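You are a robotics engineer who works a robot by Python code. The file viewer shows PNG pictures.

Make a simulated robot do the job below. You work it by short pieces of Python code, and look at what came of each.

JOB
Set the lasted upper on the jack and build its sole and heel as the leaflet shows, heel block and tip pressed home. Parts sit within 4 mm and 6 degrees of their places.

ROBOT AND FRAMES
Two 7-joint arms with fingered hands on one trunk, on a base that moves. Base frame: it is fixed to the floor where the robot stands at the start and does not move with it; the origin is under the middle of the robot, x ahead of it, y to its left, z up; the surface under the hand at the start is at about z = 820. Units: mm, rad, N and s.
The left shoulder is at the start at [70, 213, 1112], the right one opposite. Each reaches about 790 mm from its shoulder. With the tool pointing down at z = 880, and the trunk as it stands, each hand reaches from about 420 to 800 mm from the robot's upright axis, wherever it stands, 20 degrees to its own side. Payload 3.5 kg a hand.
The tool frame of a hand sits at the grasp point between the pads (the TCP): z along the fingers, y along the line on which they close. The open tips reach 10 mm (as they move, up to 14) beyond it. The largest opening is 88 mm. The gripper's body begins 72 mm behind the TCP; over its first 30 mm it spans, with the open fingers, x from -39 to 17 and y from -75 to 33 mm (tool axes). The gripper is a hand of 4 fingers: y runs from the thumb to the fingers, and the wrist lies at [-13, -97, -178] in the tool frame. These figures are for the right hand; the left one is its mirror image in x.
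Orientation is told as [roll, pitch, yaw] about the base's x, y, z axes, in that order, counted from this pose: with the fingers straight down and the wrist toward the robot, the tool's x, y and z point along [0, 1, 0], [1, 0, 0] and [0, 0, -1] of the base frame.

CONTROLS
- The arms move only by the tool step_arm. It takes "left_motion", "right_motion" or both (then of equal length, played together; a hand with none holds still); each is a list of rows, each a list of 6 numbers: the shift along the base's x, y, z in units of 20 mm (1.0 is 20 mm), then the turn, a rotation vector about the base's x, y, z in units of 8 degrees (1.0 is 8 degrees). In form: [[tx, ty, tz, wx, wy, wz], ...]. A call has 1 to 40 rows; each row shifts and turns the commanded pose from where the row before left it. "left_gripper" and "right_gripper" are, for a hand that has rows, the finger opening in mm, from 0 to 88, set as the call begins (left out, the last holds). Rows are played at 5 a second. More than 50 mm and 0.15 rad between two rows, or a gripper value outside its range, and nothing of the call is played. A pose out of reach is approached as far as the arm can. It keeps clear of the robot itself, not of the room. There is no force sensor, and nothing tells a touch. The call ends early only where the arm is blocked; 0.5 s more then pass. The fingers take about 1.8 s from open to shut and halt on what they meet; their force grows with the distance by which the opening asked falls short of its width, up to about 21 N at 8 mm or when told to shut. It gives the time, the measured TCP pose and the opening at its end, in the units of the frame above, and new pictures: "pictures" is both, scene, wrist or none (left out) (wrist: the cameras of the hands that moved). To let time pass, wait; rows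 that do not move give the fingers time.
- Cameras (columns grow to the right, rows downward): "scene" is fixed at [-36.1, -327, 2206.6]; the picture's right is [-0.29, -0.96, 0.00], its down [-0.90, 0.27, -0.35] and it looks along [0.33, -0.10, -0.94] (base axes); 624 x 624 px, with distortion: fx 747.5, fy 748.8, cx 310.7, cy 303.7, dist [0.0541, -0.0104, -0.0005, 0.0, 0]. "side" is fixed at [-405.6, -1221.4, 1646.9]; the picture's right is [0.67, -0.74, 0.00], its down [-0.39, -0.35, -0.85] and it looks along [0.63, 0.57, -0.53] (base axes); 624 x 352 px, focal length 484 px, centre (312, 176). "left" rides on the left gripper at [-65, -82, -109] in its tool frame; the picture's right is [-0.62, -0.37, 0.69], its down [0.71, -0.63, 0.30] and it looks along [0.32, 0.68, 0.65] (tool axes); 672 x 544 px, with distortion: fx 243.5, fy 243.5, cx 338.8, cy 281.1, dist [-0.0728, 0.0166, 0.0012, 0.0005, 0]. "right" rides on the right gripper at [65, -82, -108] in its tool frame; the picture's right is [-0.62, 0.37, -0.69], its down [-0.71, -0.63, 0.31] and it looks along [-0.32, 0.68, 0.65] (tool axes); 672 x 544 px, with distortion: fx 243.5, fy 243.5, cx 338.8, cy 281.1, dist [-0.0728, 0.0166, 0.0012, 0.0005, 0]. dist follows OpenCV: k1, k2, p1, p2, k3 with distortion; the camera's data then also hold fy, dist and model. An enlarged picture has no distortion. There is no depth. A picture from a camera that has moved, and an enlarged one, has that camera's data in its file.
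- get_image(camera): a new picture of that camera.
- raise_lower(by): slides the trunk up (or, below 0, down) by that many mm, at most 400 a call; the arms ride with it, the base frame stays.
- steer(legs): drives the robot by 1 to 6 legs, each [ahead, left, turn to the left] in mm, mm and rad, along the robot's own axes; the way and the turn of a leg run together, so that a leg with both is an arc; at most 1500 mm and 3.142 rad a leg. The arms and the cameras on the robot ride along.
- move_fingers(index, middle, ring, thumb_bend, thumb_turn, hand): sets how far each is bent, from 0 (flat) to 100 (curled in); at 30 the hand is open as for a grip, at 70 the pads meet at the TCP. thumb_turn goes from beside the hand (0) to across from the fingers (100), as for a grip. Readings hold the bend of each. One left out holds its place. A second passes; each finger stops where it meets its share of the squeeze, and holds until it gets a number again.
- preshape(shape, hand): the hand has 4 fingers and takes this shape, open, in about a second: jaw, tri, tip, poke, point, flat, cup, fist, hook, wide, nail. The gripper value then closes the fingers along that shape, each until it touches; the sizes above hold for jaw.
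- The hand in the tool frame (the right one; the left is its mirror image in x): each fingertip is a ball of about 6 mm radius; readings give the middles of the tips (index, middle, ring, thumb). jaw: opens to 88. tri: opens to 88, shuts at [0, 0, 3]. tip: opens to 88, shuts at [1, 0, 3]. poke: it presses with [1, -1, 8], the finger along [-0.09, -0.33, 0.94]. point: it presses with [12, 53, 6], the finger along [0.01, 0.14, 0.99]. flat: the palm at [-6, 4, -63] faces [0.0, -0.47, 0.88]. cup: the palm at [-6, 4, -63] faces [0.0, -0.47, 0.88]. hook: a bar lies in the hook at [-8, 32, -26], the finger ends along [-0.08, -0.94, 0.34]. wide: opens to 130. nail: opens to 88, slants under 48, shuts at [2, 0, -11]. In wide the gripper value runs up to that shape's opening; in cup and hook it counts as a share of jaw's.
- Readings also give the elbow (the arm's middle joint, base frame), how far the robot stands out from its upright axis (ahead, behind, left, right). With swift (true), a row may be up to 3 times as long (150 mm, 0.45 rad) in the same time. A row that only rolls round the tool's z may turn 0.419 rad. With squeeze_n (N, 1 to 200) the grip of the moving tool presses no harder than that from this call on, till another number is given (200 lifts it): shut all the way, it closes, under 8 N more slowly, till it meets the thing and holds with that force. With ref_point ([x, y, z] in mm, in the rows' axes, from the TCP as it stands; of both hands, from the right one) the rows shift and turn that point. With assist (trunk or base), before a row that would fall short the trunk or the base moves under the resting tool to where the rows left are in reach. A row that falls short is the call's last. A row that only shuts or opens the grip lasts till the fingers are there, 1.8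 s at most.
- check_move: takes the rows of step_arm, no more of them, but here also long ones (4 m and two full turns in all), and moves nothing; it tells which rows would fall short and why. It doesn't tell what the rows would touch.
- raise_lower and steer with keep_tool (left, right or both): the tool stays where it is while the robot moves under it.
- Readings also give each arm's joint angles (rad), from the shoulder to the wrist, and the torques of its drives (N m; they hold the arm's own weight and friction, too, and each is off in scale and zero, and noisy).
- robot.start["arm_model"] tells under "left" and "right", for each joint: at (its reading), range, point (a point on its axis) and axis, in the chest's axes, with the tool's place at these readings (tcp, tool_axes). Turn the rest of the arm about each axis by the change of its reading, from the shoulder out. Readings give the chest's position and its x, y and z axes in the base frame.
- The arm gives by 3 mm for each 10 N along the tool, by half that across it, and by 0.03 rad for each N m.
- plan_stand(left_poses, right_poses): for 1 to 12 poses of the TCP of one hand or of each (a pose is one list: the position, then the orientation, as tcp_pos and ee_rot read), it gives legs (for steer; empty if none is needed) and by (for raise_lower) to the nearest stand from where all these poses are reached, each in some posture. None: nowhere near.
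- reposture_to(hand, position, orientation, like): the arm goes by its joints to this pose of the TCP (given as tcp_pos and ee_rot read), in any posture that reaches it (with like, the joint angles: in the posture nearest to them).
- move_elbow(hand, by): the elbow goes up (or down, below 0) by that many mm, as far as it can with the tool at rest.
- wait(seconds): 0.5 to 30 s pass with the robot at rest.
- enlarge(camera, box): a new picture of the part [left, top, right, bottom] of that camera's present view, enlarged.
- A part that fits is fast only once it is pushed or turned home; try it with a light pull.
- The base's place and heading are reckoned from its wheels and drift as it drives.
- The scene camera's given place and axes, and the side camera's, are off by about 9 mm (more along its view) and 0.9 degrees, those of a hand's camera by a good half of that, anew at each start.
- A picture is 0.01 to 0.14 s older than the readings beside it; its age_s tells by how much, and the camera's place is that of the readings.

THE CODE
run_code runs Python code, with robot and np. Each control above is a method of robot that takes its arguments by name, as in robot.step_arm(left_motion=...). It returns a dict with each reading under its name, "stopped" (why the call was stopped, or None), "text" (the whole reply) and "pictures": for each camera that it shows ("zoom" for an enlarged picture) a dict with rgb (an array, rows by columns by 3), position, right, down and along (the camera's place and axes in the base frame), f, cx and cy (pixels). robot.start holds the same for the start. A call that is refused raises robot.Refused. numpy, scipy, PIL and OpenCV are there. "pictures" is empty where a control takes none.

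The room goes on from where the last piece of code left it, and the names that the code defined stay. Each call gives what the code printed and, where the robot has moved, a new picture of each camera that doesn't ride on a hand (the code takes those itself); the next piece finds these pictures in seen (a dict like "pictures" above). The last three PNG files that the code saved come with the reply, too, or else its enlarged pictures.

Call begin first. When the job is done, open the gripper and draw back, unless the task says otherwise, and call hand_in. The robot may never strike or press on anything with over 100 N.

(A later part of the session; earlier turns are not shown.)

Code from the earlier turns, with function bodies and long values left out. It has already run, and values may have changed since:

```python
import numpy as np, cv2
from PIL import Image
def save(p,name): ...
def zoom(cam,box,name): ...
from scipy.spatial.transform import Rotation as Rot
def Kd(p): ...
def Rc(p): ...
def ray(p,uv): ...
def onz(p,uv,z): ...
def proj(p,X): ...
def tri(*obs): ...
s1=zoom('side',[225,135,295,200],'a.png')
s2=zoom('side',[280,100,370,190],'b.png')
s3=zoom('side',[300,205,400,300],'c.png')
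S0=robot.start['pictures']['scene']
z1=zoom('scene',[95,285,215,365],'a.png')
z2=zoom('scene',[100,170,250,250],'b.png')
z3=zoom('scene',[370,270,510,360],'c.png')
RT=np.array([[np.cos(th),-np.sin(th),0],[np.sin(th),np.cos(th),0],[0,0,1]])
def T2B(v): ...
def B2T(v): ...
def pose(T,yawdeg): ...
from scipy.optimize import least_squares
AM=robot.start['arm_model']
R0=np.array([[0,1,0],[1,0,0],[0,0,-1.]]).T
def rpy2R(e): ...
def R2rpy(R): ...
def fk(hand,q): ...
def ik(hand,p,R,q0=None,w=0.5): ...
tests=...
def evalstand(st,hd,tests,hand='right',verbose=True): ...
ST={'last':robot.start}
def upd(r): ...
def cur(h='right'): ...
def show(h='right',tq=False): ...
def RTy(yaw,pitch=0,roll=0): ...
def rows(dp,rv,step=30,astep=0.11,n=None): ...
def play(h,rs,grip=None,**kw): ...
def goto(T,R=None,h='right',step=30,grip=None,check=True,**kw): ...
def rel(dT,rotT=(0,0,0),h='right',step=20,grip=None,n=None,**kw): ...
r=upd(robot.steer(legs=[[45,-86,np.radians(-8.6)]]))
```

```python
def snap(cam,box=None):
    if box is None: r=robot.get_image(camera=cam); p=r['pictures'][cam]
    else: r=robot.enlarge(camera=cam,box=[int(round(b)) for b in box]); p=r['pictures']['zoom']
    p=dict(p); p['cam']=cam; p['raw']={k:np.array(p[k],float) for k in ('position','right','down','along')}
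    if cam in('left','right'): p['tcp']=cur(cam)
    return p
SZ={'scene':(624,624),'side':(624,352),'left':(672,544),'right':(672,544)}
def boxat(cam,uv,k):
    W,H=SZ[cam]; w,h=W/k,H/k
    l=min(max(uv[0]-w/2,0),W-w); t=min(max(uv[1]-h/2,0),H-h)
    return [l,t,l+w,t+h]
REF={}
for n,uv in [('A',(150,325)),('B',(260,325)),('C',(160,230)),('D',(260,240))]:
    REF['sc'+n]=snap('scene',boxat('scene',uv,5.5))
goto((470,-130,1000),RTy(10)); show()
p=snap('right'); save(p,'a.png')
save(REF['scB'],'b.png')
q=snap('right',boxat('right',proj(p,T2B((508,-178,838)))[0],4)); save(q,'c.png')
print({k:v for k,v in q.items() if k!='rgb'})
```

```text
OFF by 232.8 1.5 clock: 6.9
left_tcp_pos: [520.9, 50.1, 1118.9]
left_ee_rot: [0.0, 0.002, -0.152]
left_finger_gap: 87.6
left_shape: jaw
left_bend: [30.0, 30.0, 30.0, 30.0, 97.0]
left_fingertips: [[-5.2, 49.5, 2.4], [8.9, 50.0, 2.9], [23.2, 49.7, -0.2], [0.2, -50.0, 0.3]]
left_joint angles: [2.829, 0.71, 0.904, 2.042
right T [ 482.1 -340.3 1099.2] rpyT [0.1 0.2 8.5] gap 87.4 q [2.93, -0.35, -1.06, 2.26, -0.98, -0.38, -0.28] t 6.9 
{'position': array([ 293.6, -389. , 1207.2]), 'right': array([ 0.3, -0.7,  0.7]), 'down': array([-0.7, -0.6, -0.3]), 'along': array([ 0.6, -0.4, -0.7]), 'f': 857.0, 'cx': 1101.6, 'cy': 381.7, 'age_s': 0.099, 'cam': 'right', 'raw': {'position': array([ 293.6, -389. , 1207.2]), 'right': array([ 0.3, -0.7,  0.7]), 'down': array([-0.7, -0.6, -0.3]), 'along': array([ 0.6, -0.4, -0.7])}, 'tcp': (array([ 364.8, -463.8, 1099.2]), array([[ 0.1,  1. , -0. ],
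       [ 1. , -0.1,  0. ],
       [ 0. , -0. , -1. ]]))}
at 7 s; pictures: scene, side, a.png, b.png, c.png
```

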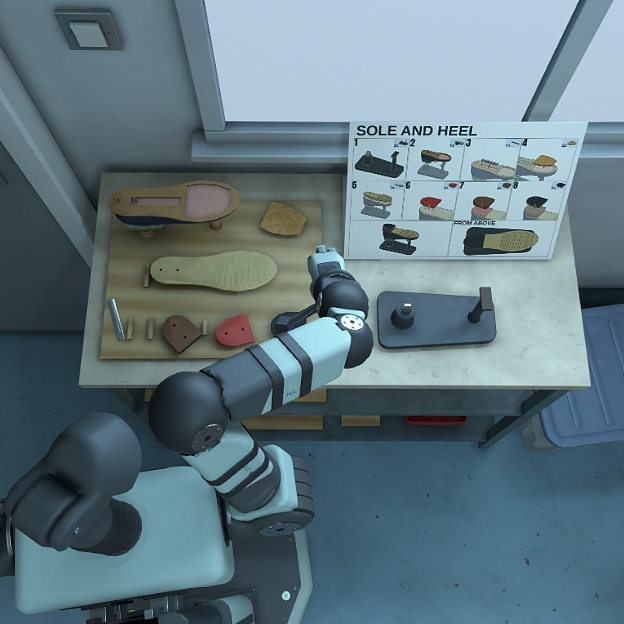

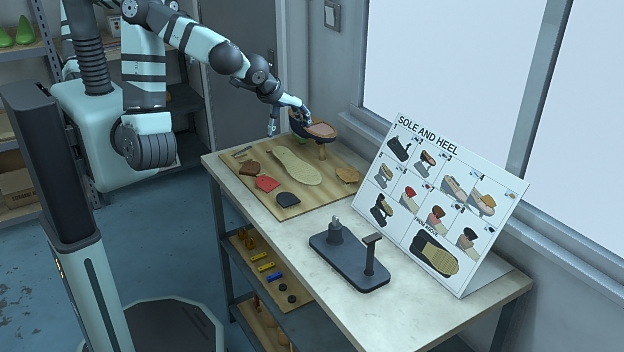

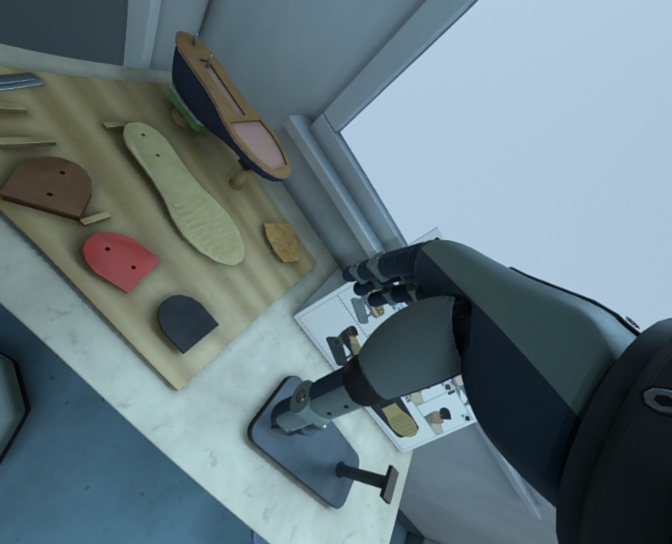

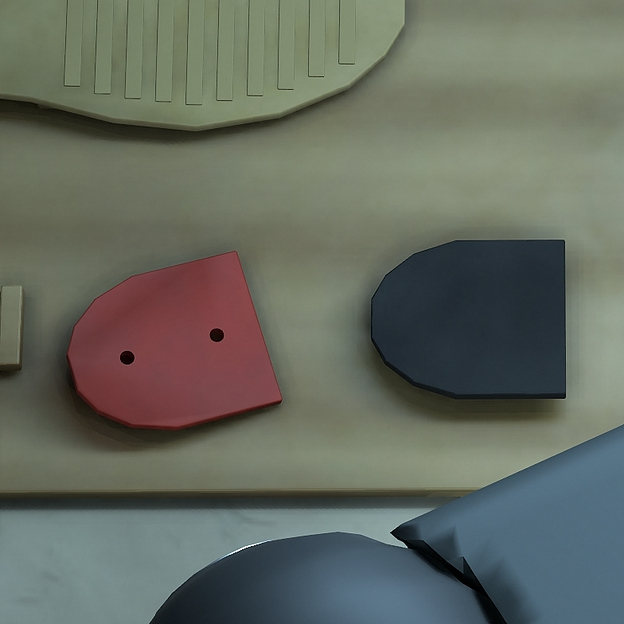

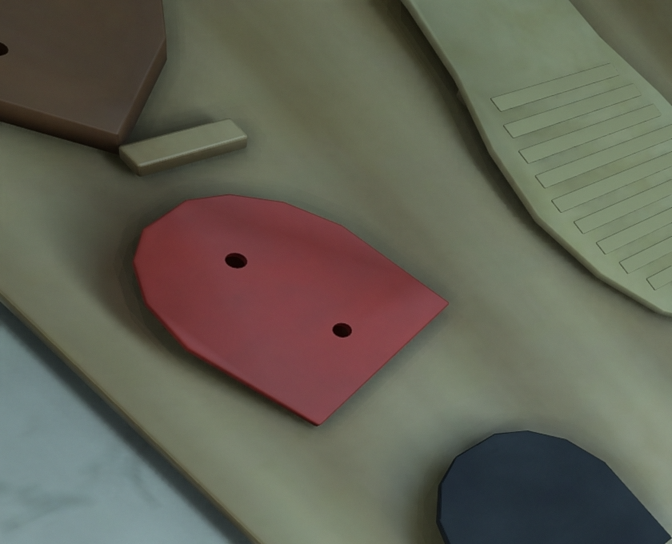

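```python
print(ST['last']['text'][-900:])
def chk(T,R=None,h='right',step=30):
    p,Rn=cur(h)
    if R is None: R=Rn
    rs=rows(T2B(T)-p,Rot.from_matrix(R@Rn.T).as_rotvec(),step)
    r=robot.check_move(**{h+'_motion':rs}); print(T,r['text']); return r
chk((470,-130,1000),RTy(10))
chk((540,-130,1000),RTy(10))
chk((520,-300,950),RTy(10))
r=chk((710,-50,1050),RTy(0))
print(r.keys())
```

```text
, 1332.8]
right_tcp_pos: [364.8, -463.8, 1099.2]
right_ee_rot: [0.001, 0.003, -0.142]
right_finger_gap: 87.4
right_shape: jaw
right_bend: [30.0, 30.0, 30.0, 30.0, 97.0]
right_fingertips: [[5.2, 49.4, 1.6], [-8.5, 49.6, 2.5], [-22.8, 50.1, 0.2], [0.3, -49.7, 0.8]]
right_joint angles: [2.934, -0.354, -1.065, 2.264, -0.983, -0.38, -0.283]
right_joint torques: [6.7, 0.25, -2.75, -4.47, -0.29, 0.29, -0.05]
right_elbow: [160.3, -243.9, 1388.4]
right hand out of reach, approached as far as the arm can: row 4 (row 4: the arm would meet the robot's body; short by 7.0 mm and 0.0 rad)
right joints allow a turn about the tool's z of: [0.0, -1.745]
trunk travel left (down, up): [-674.0, 166.0]
robot x, y, heading: [36.0, -87.1, -0.15]
stands out: [521.0, 265.0, 463.0, 381.0]
chest position: [40.6, -87.4, 1111.0]
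chest axes: [[0.9885, -0.1512, -0.002], [0.1512, 0.9885, -0.0004], [0.0021, 0.0001, 1.0]]
(470, -130, 1000) right hand would fall short: row 1, 2, 3, 4, 5, 6, 7, 8 (row 1: the arm would meet the robot's body; short by 29.0 mm and 0.0 rad; another posture of the arm reaches the last pose; with assist the robot looks for a place from which the rows are in reach)
right fingertips at the last pose, as now bent (base frame): [[463.0, -260.0, 996.0], [463.0, -274.0, 995.0], [461.0, -288.0, 998.0], [365.0, -254.0, 997.0]]
(540, -130, 1000) right hand would fall short: row 1, 2, 3, 4, 5, 6, 7, 8 (row 1: the arm would meet the robot's body; short by 30.0 mm and 0.0 rad; another posture of the arm reaches the last pose; with assist the robot looks for a place from which the rows are in reach)
right fingertips at the last pose, as now bent (base frame): [[530.0, -280.0, 996.0], [529.0, -294.0, 995.0], [528.0, -308.0, 998.0], [431.0, -274.0, 997.0]]
(520, -300, 950) every row is in reach
right fingertips at the last pose, as now bent (base frame): [[463.0, -437.0, 946.0], [462.0, -451.0, 945.0], [460.0, -465.0, 948.0], [364.0, -431.0, 947.0]]
(710, -50, 1050) right hand would fall short: row 1, 2, 3, 4, 5, 6, 7, 8, 9, 10, 11, 12, 13 (row 1: the arm would meet the robot's body; short by 29.0 mm and 0.017 rad; another posture of the arm reaches the last pose; with assist the robot looks for a place from which the rows are in reach)
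right fingertips at the last pose, as now bent (base frame): [[715.0, -260.0, 1046.0], [712.0, -274.0, 1045.0], [708.0, -287.0, 1048.0], [619.0, -237.0, 1047.0]]
dict_keys(['stopped', 'text', 'right hand would fall short', 'right fingertips at the last pose, as now bent (base frame)', 'pictures'])
at 7 s; pictures: scene, side
```

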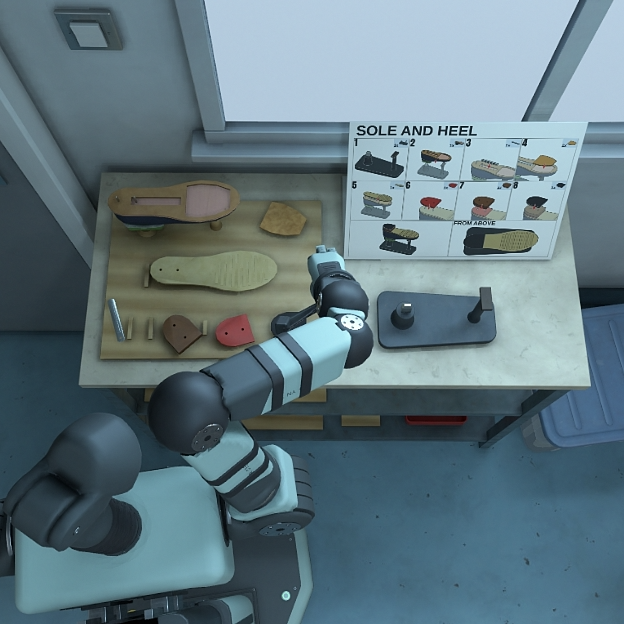

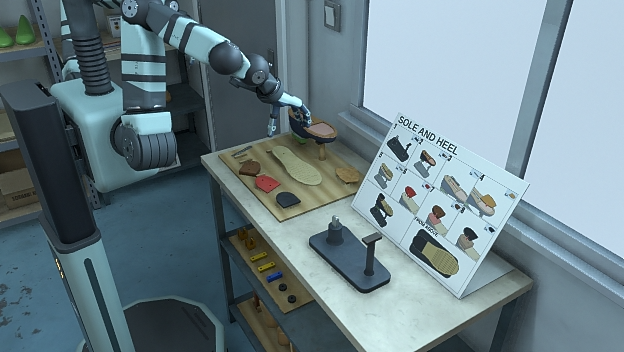

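```python
def chest():
    r=ST['last']; return np.array(r['chest position']), np.array(r['chest axes']).T
def ikT(T,R,h='right',q0=None,dz=0,w=0.5):
    c,A=chest(); c=c+[0,0,dz]
    q,e=ik(h,A.T@(T2B(T)-c),A.T@R,q0,w)
    return q,e,np.array([B2T(A@x+c) for x in fk(h,q)[2]])
rng=np.random.default_rng(0)
lo,hi=np.array(AM['right']['range']).T
for dz in (0,120):
  print('dz',dz)
  for T,y in [((710,-50,950),0),((520,-540,1000),0),((533,52,830),104),((500,-76,835),-50),((747,-267,835),-20)]:
    sols=[]
    for k in range(25):
        q,e,P=ikT(T,RTy(y),q0=rng.uniform(lo,hi),dz=dz,w=0.05)
        if e<1: sols.append((P[3][2],q,P[3]))
    sols.sort(key=lambda s:s[0])
    print(T,y,len(sols))
    for s in sols[::max(1,len(sols)//6)]: print('    ',np.round(s[1],2).tolist(),s[2])
```

```text
dz 0
(710, -50, 950) 0 13
     [1.08, -0.12, 2.52, 1.14, -1.09, 1.67, 2.78] [ 417.5 -182.8  995.2]
     [1.76, 0.16, 1.55, 1.03, 1.32, 0.39, -0.62] [ 450.3 -250.1 1166.9]
     [1.79, 0.16, 1.48, 1.04, 1.29, 0.33, -0.58] [ 448.8 -249.5 1174.3]
     [2.06, 0.05, 0.89, 1.18, 0.95, -0.07, -0.24] [ 425.9 -227.7 1234.6]
     [2.19, -0.07, 0.57, 1.26, 0.67, -0.23, -0.01] [ 405.2 -200.5 1261.8]
     [2.26, -0.2, 0.33, 1.3, 0.42, -0.31, 0.2] [ 387.  -172.5 1273.9]
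     [2.29, -0.28, 0.18, 1.32, 0.25, -0.34, 0.33] [ 376.4 -153.7 1275.9]
(520, -540, 1000) 0 13
     [1.46, 1.72, 2.17, 1.76, 1.42, 0.01, -1.38] [ 183.  -567.2 1130.5]
     [1.34, 1.73, 2.26, 1.77, 1.39, -0.01, -1.37] [ 180.1 -567.  1135.7]
     [2.25, 0.23, -1.51, 1.76, -1.42, 0.01, -0.31] [ 390.5 -335.5 1286.9]
     [2.25, 0.23, -1.51, 1.76, -1.42, 0.01, -0.31] [ 390.5 -335.5 1286.9]
     [0.05, 2.52, 2.36, 1.9, 0.0, -0.35, -0.84] [ 195.  -458.1 1339.9]
     [2.86, 0.4, -1.01, 1.88, -0.56, -0.3, -0.62] [ 264.5 -396.9 1359.4]
     [2.92, 0.43, -0.97, 1.88, -0.47, -0.31, -0.65] [ 252.4 -405.8 1359.6]
(533, 52, 830) 104 9
     [1.51, 0.24, 1.51, 1.32, 0.93, -0.31, -2.09] [ 455.6 -272.8 1090.6]
     [1.72, 0.21, 1.12, 1.4, 0.54, -0.45, -1.83] [ 454.7 -266.3 1142.2]
     [1.73, 0.2, 1.1, 1.4, 0.51, -0.46, -1.81] [ 454.4 -265.4 1144.8]
     [1.93, 0.04, 0.64, 1.43, -0.04, -0.51, -1.46] [ 441.1 -228.5 1194.8]
     [2.02, -0.35, -0.04, 1.33, -0.88, -0.33, -0.91] [ 405.8 -136.5 1206.5]
     [2.02, -0.35, -0.04, 1.33, -0.88, -0.33, -0.91] [ 405.8 -136.5 1206.5]
     [2.02, -0.35, -0.04, 1.33, -0.88, -0.33, -0.91] [ 405.8 -136.5 1206.5]
     [2.02, -0.16, 0.28, 1.4, -0.51, -0.46, -1.16] [ 423.5 -181.4 1212.3]
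     [2.03, -0.23, 0.17, 1.38, -0.65, -0.42, -1.06] [ 417.  -164.6 1212.5]
(500, -76, 835) -50 9
     [2.0, -0.22, 0.93, 1.77, 1.42, -0.12, 1.27] [ 410.3 -150.2 1213.1]
     [2.0, -0.22, 0.93, 1.77, 1.42, -0.12, 1.27] [ 410.3 -150.2 1213.1]
     [2.0, -0.22, 0.93, 1.77, 1.42, -0.12, 1.27] [ 410.3 -150.2 1213.1]
     [2.03, -0.24, 0.89, 1.78, 1.37, -0.15, 1.29] [ 405.1 -145.3 1219.7]
     [2.16, -0.35, 0.75, 1.82, 1.13, -0.25, 1.36] [ 377.  -120.8 1245. ]
     [2.16, -0.35, 0.75, 1.82, 1.13, -0.25, 1.36] [ 377.  -120.8 1245. ]
     [2.16, -0.35, 0.75, 1.82, 1.13, -0.25, 1.36] [ 377.  -120.8 1245. ]
     [2.16, -0.35, 0.75, 1.82, 1.13, -0.25, 1.36] [ 377.  -120.8 1245. ]
     [2.16, -0.35, 0.75, 1.82, 1.13, -0.25, 1.36] [ 377.  -120.8 1245. ]
(747, -267, 835) -20 13
     [1.09, -0.35, -2.44, 1.09, -1.15, 0.66, 1.92] [ 407.4 -153.2 1000. ]
     [1.38, 0.59, 1.82, 1.08, 1.16, 0.7, -0.82] [ 433.9 -377.5 1069.9]
     [1.61, 0.57, 1.35, 1.12, 1.06, 0.44, -0.58] [ 439.7 -370.3 1114.7]
     [1.83, 0.45, 0.83, 1.19, 0.86, 0.18, -0.29] [ 442.8 -344.2 1163.5]
     [1.85, -0.35, -0.8, 1.29, -0.41, -0.08, 0.95] [ 424.9 -152.3 1169.1]
     [1.97, 0.28, 0.4, 1.25, 0.6, -0.0, -0.0] [ 441.9 -303.3 1197.8]
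     [2.01, -0.08, -0.22, 1.31, 0.08, -0.14, 0.5] [ 434.  -217.4 1210.3]
dz 120
(710, -50, 950) 0 16
     [0.99, 0.11, 2.52, 1.12, 0.91, 1.29, -1.58] [ 419.9 -252.8 1090.4]
     [1.54, 0.18, 1.47, 1.05, 1.09, 0.51, -0.65] [ 455.6 -255.1 1218.8]
     [1.59, 0.16, 1.35, 1.06, 1.05, 0.43, -0.58] [ 455.6 -250.9 1231.9]
     [1.77, 0.07, 0.95, 1.12, 0.89, 0.18, -0.31] [ 450.2 -229.1 1273.4]
     [1.84, 0.01, 0.78, 1.15, 0.79, 0.09, -0.18] [ 445.1 -215.7 1289.4]
     [1.95, -0.15, 0.43, 1.21, 0.53, -0.06, 0.1] [ 428.6 -179.2 1315.4]
     [2.01, -0.35, 0.06, 1.25, 0.21, -0.15, 0.42] [ 405.4 -133.8 1323.6]
     [2.01, -0.35, 0.06, 1.25, 0.21, -0.15, 0.42] [ 405.4 -133.8 1323.6]
(520, -540, 1000) 0 14
     [2.52, 1.9, 0.96, 1.8, 1.27, 0.25, -1.56] [ 169.6 -560.4 1162.3]
     [2.23, 1.85, 1.13, 1.82, 1.15, 0.19, -1.52] [ 162.6 -565.4 1187.5]
     [2.09, 1.84, 1.22, 1.83, 1.1, 0.16, -1.5] [ 160.5 -566.8 1198.1]
     [2.02, 0.34, -1.28, 1.79, -1.31, 0.27, -0.44] [ 420.8 -361.  1340.9]
     [2.92, 0.82, -0.8, 1.9, -0.18, -0.06, -0.92] [ 252.  -490.9 1409.4]
     [-0.25, 2.34, 2.34, 1.9, -0.21, -0.06, -0.91] [ 256.2 -487.5 1411.2]
     [-0.52, 2.52, 2.24, 1.89, -0.56, -0.01, -0.75] [ 312.5 -443.8 1419.1]
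(533, 52, 830) 104 9
     [1.23, 0.14, 1.53, 1.03, 0.88, -0.23, -2.38] [ 438.  -246.7 1132. ]
     [1.24, 0.14, 1.51, 1.04, 0.86, -0.25, -2.36] [ 438.7 -246.9 1134. ]
     [1.3, 0.14, 1.37, 1.08, 0.75, -0.31, -2.26] [ 443.  -247.3 1147.2]
     [1.36, 0.14, 1.24, 1.11, 0.63, -0.36, -2.16] [ 446.4 -246.  1160.1]
     [1.59, -0.0, 0.64, 1.18, -0.0, -0.47, -1.64] [ 450.  -213.7 1214.2]
     [1.63, -0.06, 0.5, 1.18, -0.17, -0.46, -1.51] [ 447.4 -200.4 1222.3]
     [1.64, -0.35, -0.13, 1.06, -0.82, -0.27, -0.96] [ 423.4 -136.6 1223.5]
     [1.65, -0.34, -0.1, 1.06, -0.8, -0.28, -0.98] [ 424.5 -138.7 1224.3]
     [1.65, -0.31, -0.04, 1.08, -0.74, -0.31, -1.03] [ 427.2 -144.2 1226.2]
(500, -76, 835) -50 6
     [1.61, -0.26, 0.82, 1.5, 1.42, 0.14, 1.24] [ 424.1 -138.  1221.8]
     [1.61, -0.26, 0.82, 1.5, 1.42, 0.14, 1.24] [ 424.1 -138.  1221.8]
     [1.61, -0.26, 0.82, 1.5, 1.42, 0.14, 1.24] [ 424.1 -138.  1221.8]
     [1.7, -0.35, 0.68, 1.54, 1.26, 0.02, 1.3] [ 412.5 -117.5 1243.3]
     [1.7, -0.35, 0.68, 1.54, 1.26, 0.02, 1.3] [ 412.5 -117.5 1243.3]
     [1.7, -0.35, 0.68, 1.54, 1.26, 0.02, 1.3] [ 412.5 -117.5 1243.3]
(747, -267, 835) -20 15
     [0.8, 0.44, 2.52, 1.0, 0.47, 1.03, -1.79] [ 385.7 -351.3 1056.4]
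     [1.01, 0.51, 2.09, 0.93, 0.71, 0.84, -1.3] [ 410.3 -362.3 1100.7]
     [1.21, 0.52, 1.66, 0.9, 0.78, 0.62, -0.95] [ 428.2 -357.  1138.2]
     [1.41, 0.45, 1.15, 0.92, 0.75, 0.38, -0.58] [ 443.6 -338.6 1176.6]
     [1.47, 0.41, 0.98, 0.93, 0.71, 0.3, -0.46] [ 447.3 -330.2 1187.6]
     [1.51, 0.38, 0.85, 0.94, 0.67, 0.24, -0.36] [ 450.1 -321.8 1196.7]
     [1.59, -0.2, -0.57, 1.05, -0.12, -0.06, 0.86] [ 443.8 -188.7 1214.3]
     [1.66, 0.01, -0.09, 1.04, 0.2, -0.05, 0.43] [ 454.1 -235.7 1230.7]
at 7 s; pictures: none, as the robot has not moved
```

```python
r=upd(robot.raise_lower(by=90)); show()
def chkpath(pts,h='right',step=40):
    p,Rn=cur(h); rs=[];marks=[]
    for T,R in pts:
        rs+=rows(T2B(T)-p,Rot.from_matrix(R@Rn.T).as_rotvec(),step=step,astep=0.14*step/40); marks.append(len(rs)); p,Rn=T2B(T),R
    r=robot.check_move(**{h+'_motion':rs}); print(marks,r['text'].split('\n')[0][:400]); return r
chkpath([((540,-340,1050),RTy(8)),((540,-130,1050),RTy(8)),((710,-50,1050),RTy(0)),((710,-50,950),RTy(0))])
chkpath([((540,-340,1050),RTy(8)),((540,-130,1000),RTy(8)),((533,52,950),RTy(104)),((533,52,830),RTy(104))],step=50)
chkpath([((540,-340,1050),RTy(8)),((540,-130,1000),RTy(8)),((500,-76,900),RTy(-50)),((500,-76,835),RTy(-50))])
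chkpath([((540,-340,1050),RTy(8)),((747,-267,900),RTy(-20)),((747,-267,835),RTy(-20))])
```

```text
right T [ 483.8 -341.6 1187.3] rpyT [0.1 0.3 8.5] gap 87.4 q [2.94, -0.35, -1.05, 2.26, -0.96, -0.38, -0.28] t 8.6 
[4, 10, 15, 18] right hand would fall short: row 7 (row 7: the arm would meet the robot's body; short by 36.0 mm and 0.0 rad; another posture of the arm reaches the last pose; with assist the robot looks for a place from which the rows are in reach)
[3, 8, 18, 21] right hand would fall short: row 6 (row 6: the arm would meet the robot's body; short by 22.0 mm and 0.0 rad; another posture of the arm reaches the last pose; with assist the robot looks for a place from which the rows are in reach)
[4, 10, 18, 20] right hand would fall short: row 7 (row 7: the arm would meet the robot's body; short by 9.0 mm and 0.0 rad; another posture of the arm reaches the last pose; with assist the robot looks for a place from which the rows are in reach)
[4, 11, 13] every row is in reach
at 9 s; pictures: scene, side
```

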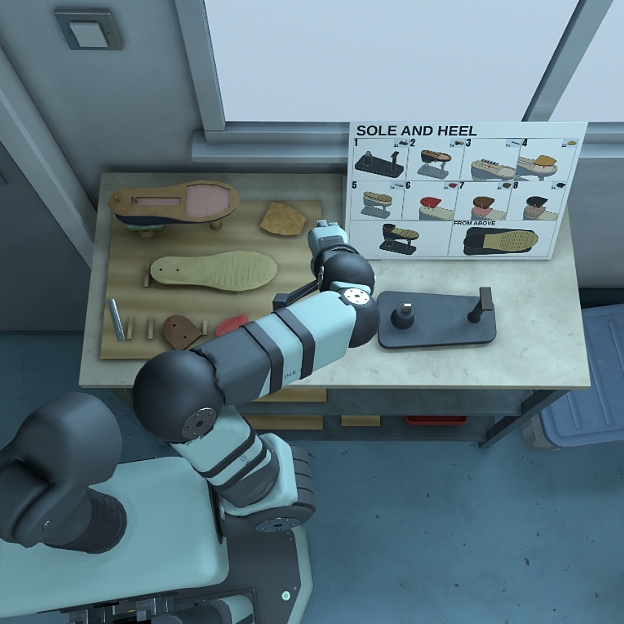

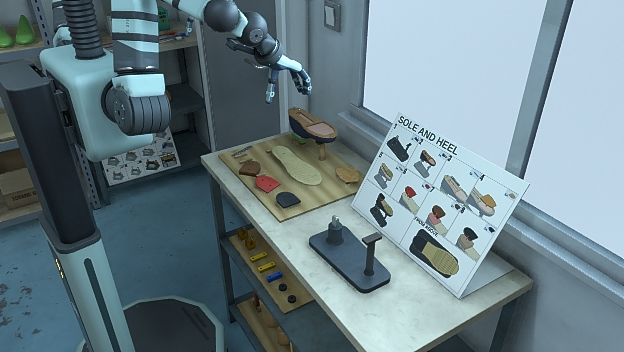

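```python
def ikq5(T,R,q5,h='right',q0=None):
    c,A=chest(); m=AM[h]; lo,hi=np.array(m['range']).T
    p=A.T@(T2B(T)-c); Rr=A.T@R
    q0=np.array(ST['last'][h+'_joint angles'] if q0 is None else q0)
    def f(q):
        pp,RR,_=fk(h,q)
        return np.r_[pp-p,200*Rot.from_matrix(RR@Rr.T).as_rotvec(),20*(q[4]-q5),0.05*(q-q0)]
    s=least_squares(f,np.clip(q0,lo+.06,hi-.06),bounds=(lo+.05,hi-.05))
    return s.x,np.linalg.norm(s.fun[:6]),np.array([B2T(A@x+c) for x in fk(h,s.x)[2]])
goto((600,-300,1060),RTy(5)); show()
for q5 in (0,0.3,0.6):
  for T,y in [((600,-300,1060),5),((520,-540,1000),0),((540,-130,1000),0),((710,-50,950),0)]:
    q,e,P=ikq5(T,RTy(y),q5); print(q5,T,np.round(q,2).tolist(),round(e,1),P[3])
q,e,P=ikq5((600,-300,1060),RTy(5),0.4)
r=upd(robot.reposture_to(hand='right',position=T2B((600,-300,1060)).tolist(),orientation=R2rpy(RTy(5)).tolist(),like=q.tolist())); show()
chkpath([((540,-130,1050),RTy(8)),((710,-50,1050),RTy(0)),((710,-50,950),RTy(0))])
chkpath([((540,-130,1000),RTy(8)),((533,52,950),RTy(104)),((533,52,830),RTy(104))],step=50)
chkpath([((540,-130,1000),RTy(8)),((500,-76,900),RTy(-50)),((500,-76,835),RTy(-50))])
chkpath([((520,-540,1060),RTy(0)),((520,-540,950),RTy(0)),((520,-660,980),RTy(0))])
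```

```text
right T [ 599.6 -298.5 1061.5] rpyT [ 0.  -0.3  5.2] gap 87.8 q [2.57, -0.22, -0.64, 2.07, -0.65, 0.05, -0.04] t 10.4 
0 (600, -300, 1060) [2.75, 0.25, -0.18, 2.07, -0.0, -0.01, -0.26] 0.0 [ 303.8 -330.6 1454.2]
0 (520, -540, 1000) [2.92, 0.7, -0.84, 1.92, -0.24, -0.12, -0.85] 1.0 [ 254.3 -469.4 1402.8]
0 (540, -130, 1000) [2.67, -0.35, 0.19, 2.23, 0.09, 0.19, 0.53] 0.4 [ 294.8 -146.9 1432.9]
0 (710, -50, 950) [2.1, -0.35, 0.07, 1.29, 0.18, -0.2, 0.42] 0.9 [ 397.5 -136.1 1314.4]
0.3 (600, -300, 1060) [2.77, 0.48, 0.03, 2.07, 0.3, 0.0, -0.36] 0.0 [ 299.6 -390.6 1435.1]
0.3 (520, -540, 1000) [2.92, 0.7, -0.83, 1.92, -0.23, -0.12, -0.85] 2.2 [ 254.4 -469.5 1402.6]
0.3 (540, -130, 1000) [2.63, -0.19, 0.32, 2.22, 0.3, 0.2, 0.48] 0.0 [ 316.5 -187.7 1438. ]
0.3 (710, -50, 950) [2.09, -0.29, 0.18, 1.28, 0.3, -0.18, 0.33] 0.0 [ 405.  -149.9 1314.5]
0.6 (600, -300, 1060) [2.73, 0.71, 0.27, 2.06, 0.6, 0.04, -0.46] 0.0 [ 302.4 -442.8 1398.8]
0.6 (520, -540, 1000) [2.92, 0.71, -0.82, 1.92, -0.22, -0.12, -0.85] 3.5 [ 254.6 -469.7 1402.4]
0.6 (540, -130, 1000) [2.52, 0.05, 0.51, 2.21, 0.6, 0.23, 0.4] 0.0 [ 350.2 -246.4 1427.2]
0.6 (710, -50, 950) [2.01, -0.11, 0.51, 1.24, 0.6, -0.08, 0.05] 0.0 [ 426.4 -190.1 1302.4]
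right T [ 600.  -299.8 1059.5] rpyT [-0.1  0.1  4.9] gap 87.8 q [2.78, 0.55, 0.1, 2.08, 0.4, 0.01, -0.39] t 12.5 
[5, 10, 13] every row is in reach
[4, 14, 17] every row is in reach
[5, 13, 15] every row is in reach
[7, 10, 14] every row is in reach
at 12 s; pictures: scene, side
```

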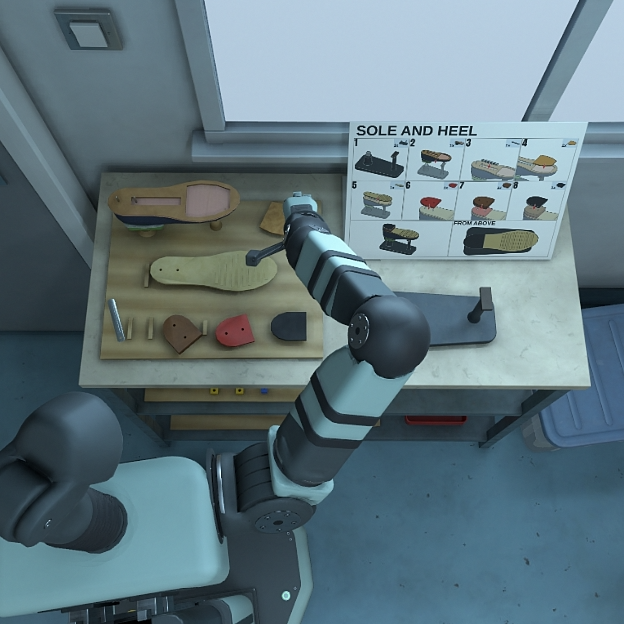

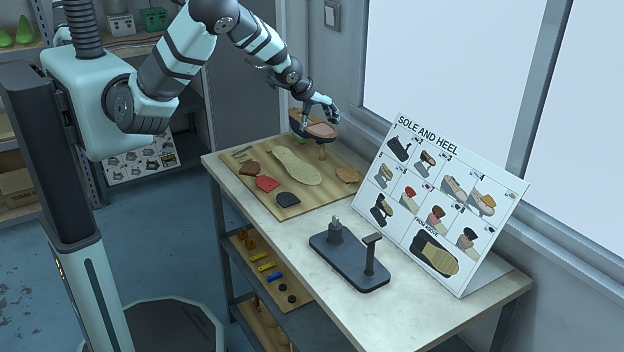

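```python
from scipy import ndimage as ndi
def blobs(p,rmin=3,rmax=25,ratio=0.5):
    g=p['rgb'].astype(np.float32).max(axis=2)
    g=cv2.GaussianBlur(g,(0,0),0.8)
    k=int(rmax*2+1)|1
    bg=cv2.morphologyEx(g,cv2.MORPH_CLOSE,cv2.getStructuringElement(cv2.MORPH_ELLIPSE,(k,k)))
    m=(g<bg*(0.5+ratio*0.3))
    lab,n=ndi.label(m); out=[]
    for i,sl in enumerate(ndi.find_objects(lab)):
        mm=ndi.binary_fill_holes(lab[sl]==i+1); a=mm.sum()
        if a<np.pi*rmin**2 or a>np.pi*rmax**2: continue
        ys,xs=np.nonzero(mm); C=np.cov(xs,ys); ev=np.linalg.eigvalsh(C)
        if ev[0]<=0: continue
        fill=a/(4*np.pi*np.sqrt(ev[0]*ev[1]))
        if fill<0.94 or ev[1]/ev[0]>7: continue
        out.append((xs.mean()+sl[1].start,ys.mean()+sl[0].start,2*np.sqrt(ev[0]),2*np.sqrt(ev[1])))
    return np.array(out).reshape(-1,4)
for k in REF: print(k,blobs(REF[k],rmax=14))
goto((520,-130,980),RTy(8)); show()
p=snap('right'); save(p,'a.png'); print(blobs(p,rmin=1.2,rmax=8))
```

```text
scA [[368.6   8.8   6.5   7.2]
 [460.8  10.8   6.5   6.9]
 [442.6 312.8   6.5   7. ]
 [501.7 378.6   6.7   7. ]]
scB [[216.5 334.8   6.9   7.2]
 [126.7 357.3   7.    7.2]]
scC [[314.  528.1   6.5   7. ]
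 [406.3 530.1   6.6   6.9]]
scD []
right T [ 520.5 -129.4  981.2] rpyT [ 0.1 -0.1  8.3] gap 87.8 q [2.49, 0.09, 0.51, 2.3, 0.55, 0.37, 0.27] t 14.4 
[[249.  228.    1.2   2. ]
 [373.8 258.3   1.9   4.5]
 [178.2 309.1   2.6   2.9]
 [170.4 347.2   2.8   3.2]
 [663.3 400.2   5.6   9.7]
 [238.1 404.8   2.1   3. ]
 [263.4 416.6   1.9   2.2]
 [282.5 431.5   0.9   2.2]]
at 14 s; pictures: scene, side, a.png
```

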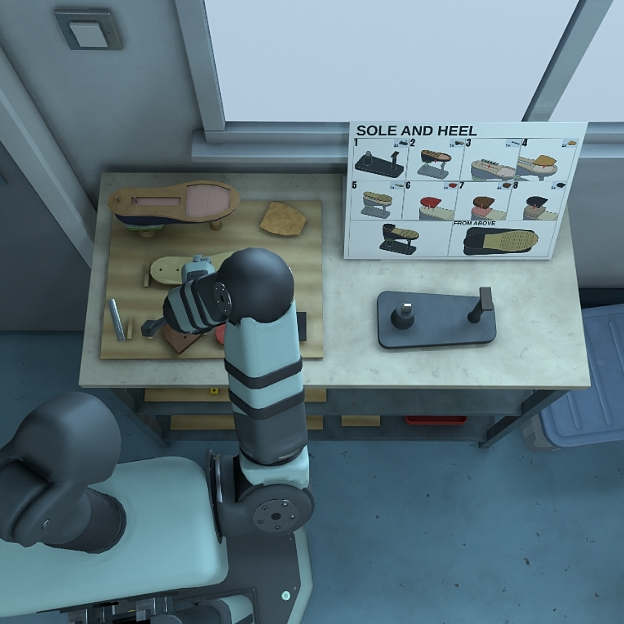

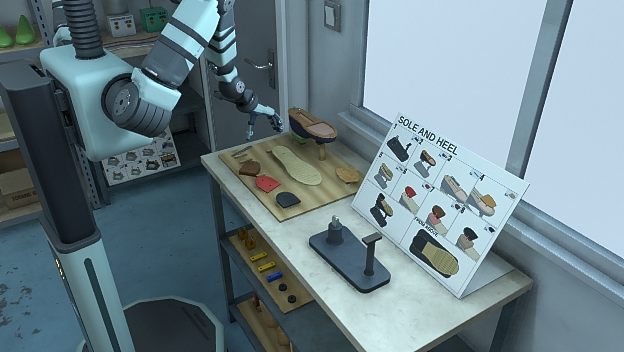

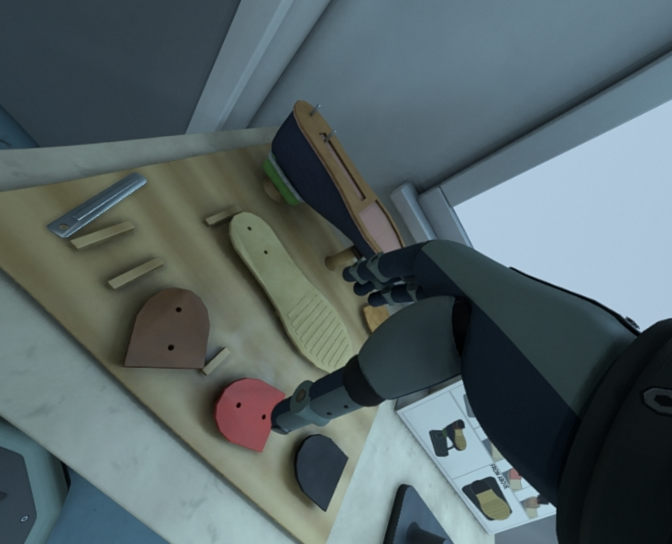

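```python
H={}
for n,uv,z in [('s1',(249,228),838),('s2',(267,252),838),('b1',(178.2,309.1),845),('b2',(170.4,347.2),845),('r1',(238.1,404.8),838),('r2',(263.4,416.6),838)]:
    H[n]=onz(p,uv,z); print(n,B2T(H[n]))
OBS=[]
OBS+=[('s1',REF['scC'],blobs(REF['scC'],rmax=14)[0,:2]),('s2',REF['scC'],blobs(REF['scC'],rmax=14)[1,:2])]
b=blobs(REF['scA'],rmax=14); OBS+=[('b1',REF['scA'],b[2,:2]),('b2',REF['scA'],b[3,:2])]
b=blobs(REF['scB'],rmax=14); OBS+=[('r1',REF['scB'],b[1,:2]),('r2',REF['scB'],b[0,:2])]
b=blobs(s1,rmin=2,rmax=10); print(b)
FULL={c:snap(c) for c in SZ}
CAL={c:np.zeros(6) for c in SZ}
def fix(p,c=None):
    c=CAL[p['cam']] if c is None else c
    R=np.array([p['raw'][k] for k in('right','down','along')]).T
    u,_,vt=np.linalg.svd(R); R=u@vt
    q=dict(p); q['position']=p['raw']['position']+R@c[:3]; R=R@Rot.from_rotvec(c[3:]).as_matrix()
    q['right'],q['down'],q['along']=R.T
    return q
def look(cam,X,k=5):
    f=fix(snap(cam)); uv=proj(f,X)[0]
    return fix(snap(cam,boxat(cam,uv,k)))
def collect(cam,names,tol=12):
    f=fix(snap(cam)); got=[]
    for n in names:
        X=H[n]; d=(X-f['position'])@f['along']
        if d<30: continue
        uv=proj(f,X)[0]
        if not(25<uv[0]<647 and 25<uv[1]<519): continue
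        z=fix(snap(cam,boxat(cam,uv,5))); u=proj(z,X)[0]
        rad=2.9*z['f']/d
        b=blobs(z,rmin=rad*0.45,rmax=rad*1.6)
        if len(b)==0: continue
        dd=np.linalg.norm(b[:,:2]-u,axis=1)*d/z['f']; i=dd.argmin()
        if dd[i]<tol:
            zz={k:v for k,v in z.items() if k!='rgb'}
            OBS.append((n,zz,b[i,:2])); got.append((n,round(dd[i],1),round(b[i,3]*2*d/z['f'],1)))
    print(cam,got)
collect('right',H)
for T,R in [((520,-200,940),RTy(8)),((500,-120,920),RTy(40)),((540,-60,950),RTy(70)),((560,-200,960),RTy(-25)),((500,-150,930),RTy(5,pitch=20))]:
    goto(T,R); robot.wait(seconds=0.5); collect('right',H)
show()
```

```text
s1 [627.4 -27.9 838. ]
s2 [627.4 -64.3 838. ]
b1 [502.5 -63.1 845. ]
b2 [477.9 -85.5 845. ]
r1 [ 486.9 -167.6  838. ]
r2 [ 495.9 -196.5  838. ]
[[617.4  34.8   4.2   7.6]
 [414.   75.4   2.    3.6]
 [440.2 100.6   2.1   3.7]
 [272.7 158.    1.6   3.8]
 [252.1 186.3   2.    3.7]
 [325.3 243.6   3.    4.1]
 [367.5 272.5   3.    4.1]]
right [('s1', np.float64(0.6), np.float64(5.7)), ('s2', np.float64(1.8), np.float64(5.4)), ('b1', np.float64(0.5), np.float64(5.8)), ('b2', np.float64(0.4), np.float64(6.0)), ('r1', np.float64(0.5), np.float64(6.2)), ('r2', np.float64(0.4), np.float64(6.0))]
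right [('s1', np.float64(7.0), np.float64(6.6)), ('s2', np.float64(7.5), np.float64(6.1)), ('b1', np.float64(1.6), np.float64(6.8)), ('b2', np.float64(1.7), np.float64(6.9)), ('r1', np.float64(3.9), np.float64(6.0)), ('r2', np.float64(2.2), np.float64(5.7))]
right [('s1', np.float64(3.6), np.float64(5.3)), ('b1', np.float64(2.0), np.float64(5.0)), ('b2', np.float64(2.0), np.float64(5.0)), ('r1', np.float64(2.5), np.float64(6.2)), ('r2', np.float64(2.4), np.float64(6.3))]
right [('s1', np.float64(2.5), np.float64(5.5)), ('s2', np.float64(0.8), np.float64(4.8)), ('b1', np.float64(4.6), np.float64(5.4)), ('b2', np.float64(4.7), np.float64(6.3)), ('r1', np.float64(4.6), np.float64(8.9))]
right [('s1', np.float64(10.4), np.float64(9.5)), ('s2', np.float64(10.5), np.float64(8.1)), ('r1', np.float64(5.1), np.float64(7.3)), ('r2', np.float64(3.5), np.float64(6.4))]
right [('s1', np.float64(2.7), np.float64(6.1)), ('s2', np.float64(2.0), np.float64(5.8)), ('b1', np.float64(2.0), np.float64(5.5)), ('b2', np.float64(2.1), np.float64(5.5)), ('r1', np.float64(1.8), np.float64(5.5)), ('r2', np.float64(2.2), np.float64(5.4))]
right T [ 499.2 -148.4  929.3] rpyT [ 0.1 20.2  5.2] gap 87.8 q [2.31, 0.2, 0.5, 2.12, 0.55, 0.03, 0.12] t 26.3
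at 27 s; pictures: scene, side, 102_zoom.png, 103_zoom.png, 104_zoom.png
```

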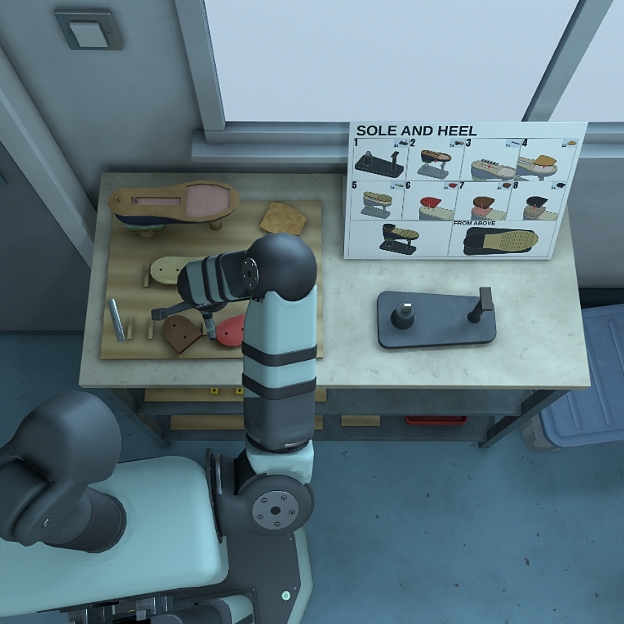

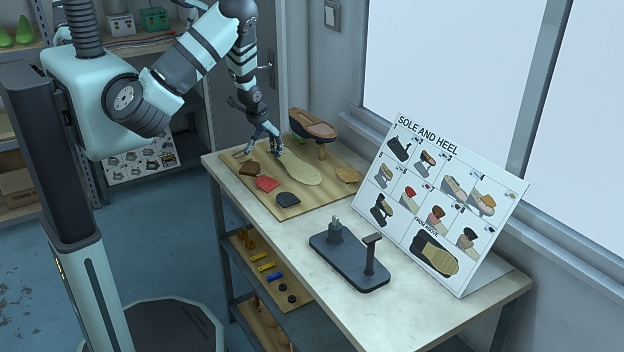

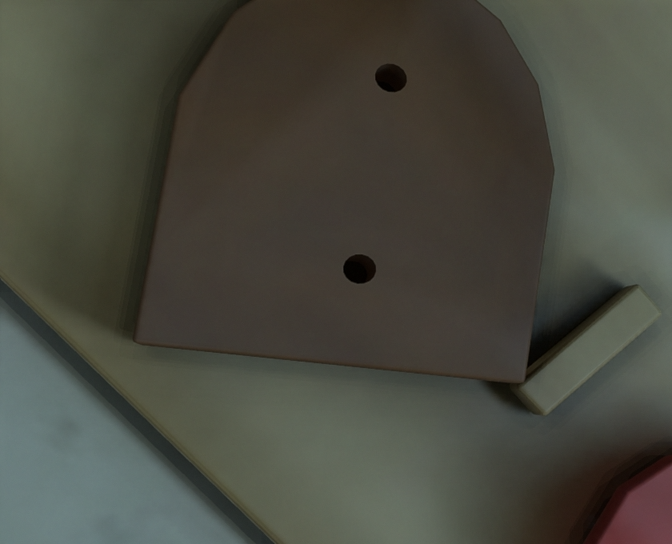

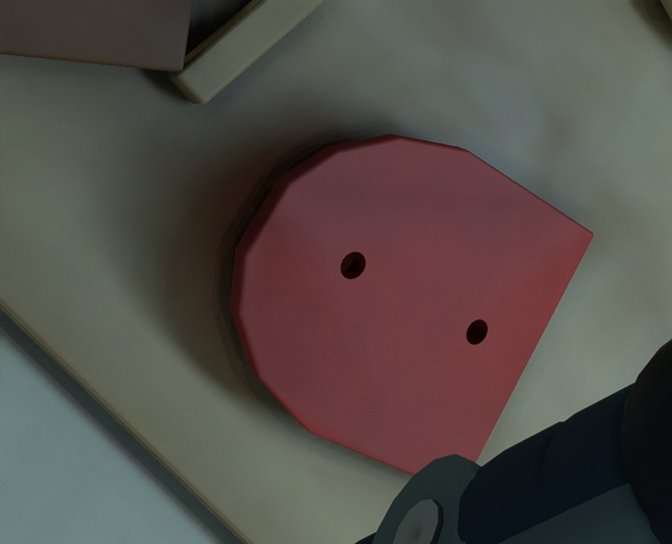

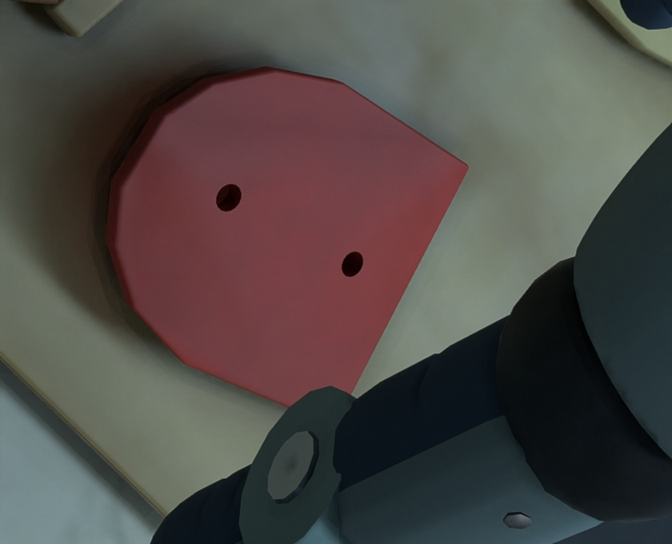

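```python
def tag(p,cam):
    p=dict(p); p['cam']=cam; p['raw']={k:np.array(p[k],float) for k in ('position','right','down','along')}; return p
s1t,s2t,s3t=[tag(x,'side') for x in (s1,s2,s3)]
z1t,z2t,z3t=[tag(x,'scene') for x in (z1,z2,z3)]
b=blobs(s1,rmin=2,rmax=10)
OBS+=[(n,s1t,b[i,:2]) for n,i in zip(['s1','s2','b1','b2','r1','r2'],range(1,7))]
def BA(OBS,H,cams=('right','left','scene','side'),verbose=True,viewsig=(0.3,0.0012)):
    names=sorted({o[0] for o in OBS})
    keys=[]; vk=[]
    for n,p,uv in OBS:
        if p['cam'] in('left','right'):
            k=(p['cam'],)+tuple(np.round(p['raw']['position']/2))
            # same resting pose
            for j,kk in enumerate(keys):
                if kk[0]==k[0] and np.linalg.norm(np.array(kk[1:])-np.array(k[1:]))<1.5: vk.append(j); break
            else: keys.append(k); vk.append(len(keys)-1)
        else: vk.append(None)
    x0=np.r_[np.concatenate([CAL[c] for c in cams]),np.concatenate([H[n] for n in names]),np.zeros(6*len(keys))]
    nc=6*len(cams); nn=3*len(names)
    pre=[]
    for n,p,uv in OBS:
        R=np.array([p['raw'][k] for k in('right','down','along')]).T; u,_,vt=np.linalg.svd(R); R=u@vt
        K,d=Kd(p); m=cv2.undistortPointsIter(np.array([[uv]],float),K,d,None,None,(3,50,1e-9))[0,0]
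        v=np.array([m[0],m[1],1]); v/=np.linalg.norm(v)
        e1=np.cross(v,[0,1,0]); e1/=np.linalg.norm(e1); e2=np.cross(v,e1)
        pre.append((p['raw']['position'],R,np.array([e1,e2])))
    ci=np.array([cams.index(o[1]['cam']) for o in OBS]); ni=np.array([names.index(o[0]) for o in OBS])
    vi=np.array([len(keys) if v is None else v for v in vk])
    P=np.array([a[0] for a in pre]);RR=np.array([a[1] for a in pre]);E=np.array([a[2] for a in pre])
    def res(x):
        C=x[:nc].reshape(-1,6); X=x[nc:nc+nn].reshape(-1,3); V=np.r_[x[nc+nn:].reshape(-1,6),np.zeros((1,6))]
        c=C[ci]+V[vi]
        Xc=np.einsum('nji,nj->ni',RR,X[ni]-P)-c[:,:3]
        Xc=Rot.from_rotvec(c[:,3:]).inv().apply(Xc)
        return np.einsum('nij,nj->ni',E,Xc),C,V[:-1]
    sig=np.array([0.2 if o[1]['cam'] in('left','right') else 0.35 for o in OBS])
    def f(x):
        r,C,V=res(x)
        pr=[C[i]/(np.array([4,4,4,.008,.008,.008]) if c in('left','right') else np.array([9,9,14,.014,.014,.014])) for i,c in enumerate(cams)]
        return np.r_[(r/sig[:,None]).ravel(),np.concatenate(pr),(V/np.repeat(viewsig,3)).ravel()]
    s=least_squares(f,x0,loss='soft_l1',f_scale=2,x_scale='jac')
    r,C,V=res(s.x); cov=np.linalg.pinv(s.jac.T@s.jac); sd=np.sqrt(np.diag(cov))
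    for i,c in enumerate(cams):
        CAL[c]=C[i].copy()
        if verbose: print(c,C[i,:3],np.degrees(C[i,3:]).round(2).tolist(),'sd',sd[6*i:6*i+3],np.degrees(sd[6*i+3:6*i+6]).round(2).tolist(),'rms',np.sqrt((r[ci==i]**2).mean()).round(2) if (ci==i).any() else None)
    for i,n in enumerate(names):
        H[n]=s.x[nc+3*i:nc+3*i+3].copy()
        if verbose: print(n,B2T(H[n]),'sd',sd[nc+3*i:nc+3*i+3],'maxres',np.abs(r[ni==i]).max().round(2))
    if verbose and len(V): print('view rms',V[:,:3].std().round(2),V[:,3:].std().round(4))
    return r
r=BA(OBS,H)
for a,b in [('s1','s2'),('b1','b2'),('r1','r2')]: print(np.linalg.norm(H[a]-H[b]))
```

```text
right [ 0.9 -1.3  5.1] [0.1, 0.01, -0.34] sd [1.  0.6 1.1] [0.16, 0.15, 0.16] rms 0.07
left [-0.  0. -0.] [-0.0, -0.0, -0.0] sd [4. 4. 4.] [0.46, 0.46, 0.46] rms None
scene [  1.6   2.6 -10.5] [-0.28, 0.08, -0.14] sd [7.6 7.6 6.3] [0.3, 0.3, 0.22] rms 0.03
side [ 7.6 -2.4  3.3] [-0.63, 0.36, 0.28] sd [6.6 6.3 7.3] [0.24, 0.24, 0.32] rms 0.06
b1 [506.8 -64.  844.2] sd [0.5 0.5 1.6] maxres 0.09
b2 [482.6 -86.3 844.3] sd [0.4 0.4 1.6] maxres 0.12
r1 [ 490.3 -165.   845.6] sd [0.4 0.4 1.6] maxres 0.12
r2 [ 500.6 -195.6  839.7] sd [0.4 0.5 1.6] maxres 0.14
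s1 [620.  -31.1 850.5] sd [0.9 0.8 1.8] maxres 0.12
s2 [620.1 -64.  848.5] sd [0.9 0.7 1.8] maxres 0.25
view rms 0.25 0.0007
32.893373363691296
32.90843322740007
32.78370495566452
at 27 s; pictures: none, as the robot has not moved
```

```python
from PIL import ImageDraw
def ortho(p,z,c,half,res=0.4,grid=10,frame=None):
    # picture: right = -Y(T), up = +X(T); frame=(origin,R) in T optional
    hx,hy=(half,half) if np.isscalar(half) else half
    xs=np.arange(c[0]+hx,c[0]-hx,-res); ys=np.arange(c[1]+hy,c[1]-hy,-res)
    YY,XX=np.meshgrid(ys,xs); P=np.stack([XX,YY,np.full_like(XX,z)],-1).reshape(-1,3)
    if frame is not None: P=P@frame[1].T+frame[0]
    P=P@RT.T
    Xc=(P-p['position'])@Rc(p); K,d=Kd(p)
    x=Xc[:,0]/Xc[:,2];y=Xc[:,1]/Xc[:,2];r2=x*x+y*y;k=1+d[0]*r2+d[1]*r2**2
    xd=x*k+2*d[2]*x*y+d[3]*(r2+2*x*x); yd=y*k+d[2]*(r2+2*y*y)+2*d[3]*x*y
    u=(K[0,0]*xd+K[0,2]).reshape(XX.shape).astype(np.float32); v=(K[1,1]*yd+K[1,2]).reshape(XX.shape).astype(np.float32)
    im=cv2.remap(p['rgb'],u,v,cv2.INTER_CUBIC)
    if grid:
        im=im.copy(); ov=im.copy()
        for g in np.arange(np.ceil((c[0]-hx)/grid)*grid,c[0]+hx,grid):
            i=int(round((c[0]+hx-g)/res)); cv2.line(ov,(0,i),(im.shape[1],i),(255,255,0),1)
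        for g in np.arange(np.ceil((c[1]-hy)/grid)*grid,c[1]+hy,grid):
            j=int(round((c[1]+hy-g)/res)); cv2.line(ov,(j,0),(j,im.shape[0]),(255,255,0),1)
        im=cv2.addWeighted(ov,.25,im,.75,0)
        for g in np.arange(np.ceil((c[0]-hx)/grid/2)*grid*2,c[0]+hx,grid*2):
            cv2.putText(im,'%g'%g,(1,int((c[0]+hx-g)/res)+4),0,.38,(255,255,255),1,cv2.LINE_AA)
        for g in np.arange(np.ceil((c[1]-hy)/grid/2)*grid*2,c[1]+hy,grid*2):
            cv2.putText(im,'%g'%g,(int((c[1]+hy-g)/res)-12,10),0,.38,(255,255,255),1,cv2.LINE_AA)
    return im
def sv(im,name,gamma=0.8):
    if isinstance(im,dict): im=im['rgb']
    Image.fromarray((255*(im/255.)**gamma).astype(np.uint8)).save(name)
def lookT(cam,T,k=5): return look(cam,T2B(T),k)
def triT(*obs):
    X,r=tri(*[(fix(p),uv) for p,uv in obs]); return B2T(X),r
def onzT(p,uv,z): return B2T(onz(fix(p),uv,z))
def projT(p,T): return proj(fix(p),np.atleast_2d(np.array(T,float))@RT.T)
def wait(s=0.5): return upd(robot.wait(seconds=s))
goto((560,-150,1000),RTy(8))
goto((640,-130,1060),RTy(8)); wait(); show()
u1=lookT('right',(705,-60,975),2.2); sv(u1,'a.png')
u1h=lookT('right',(705,10,980),5); sv(u1h,'b.png')
u1t=lookT('right',(705,-130,975),4); sv(u1t,'c.png')
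```

```text
right T [ 641.  -129.5 1062.5] rpyT [-0.1  0.2  7.9] gap 87.8 q [2.49, 0.2, 0.49, 1.82, 0.53, -0.05, -0.08] t 29.9
at 30 s; pictures: scene, side, a.png, b.png, c.png
```

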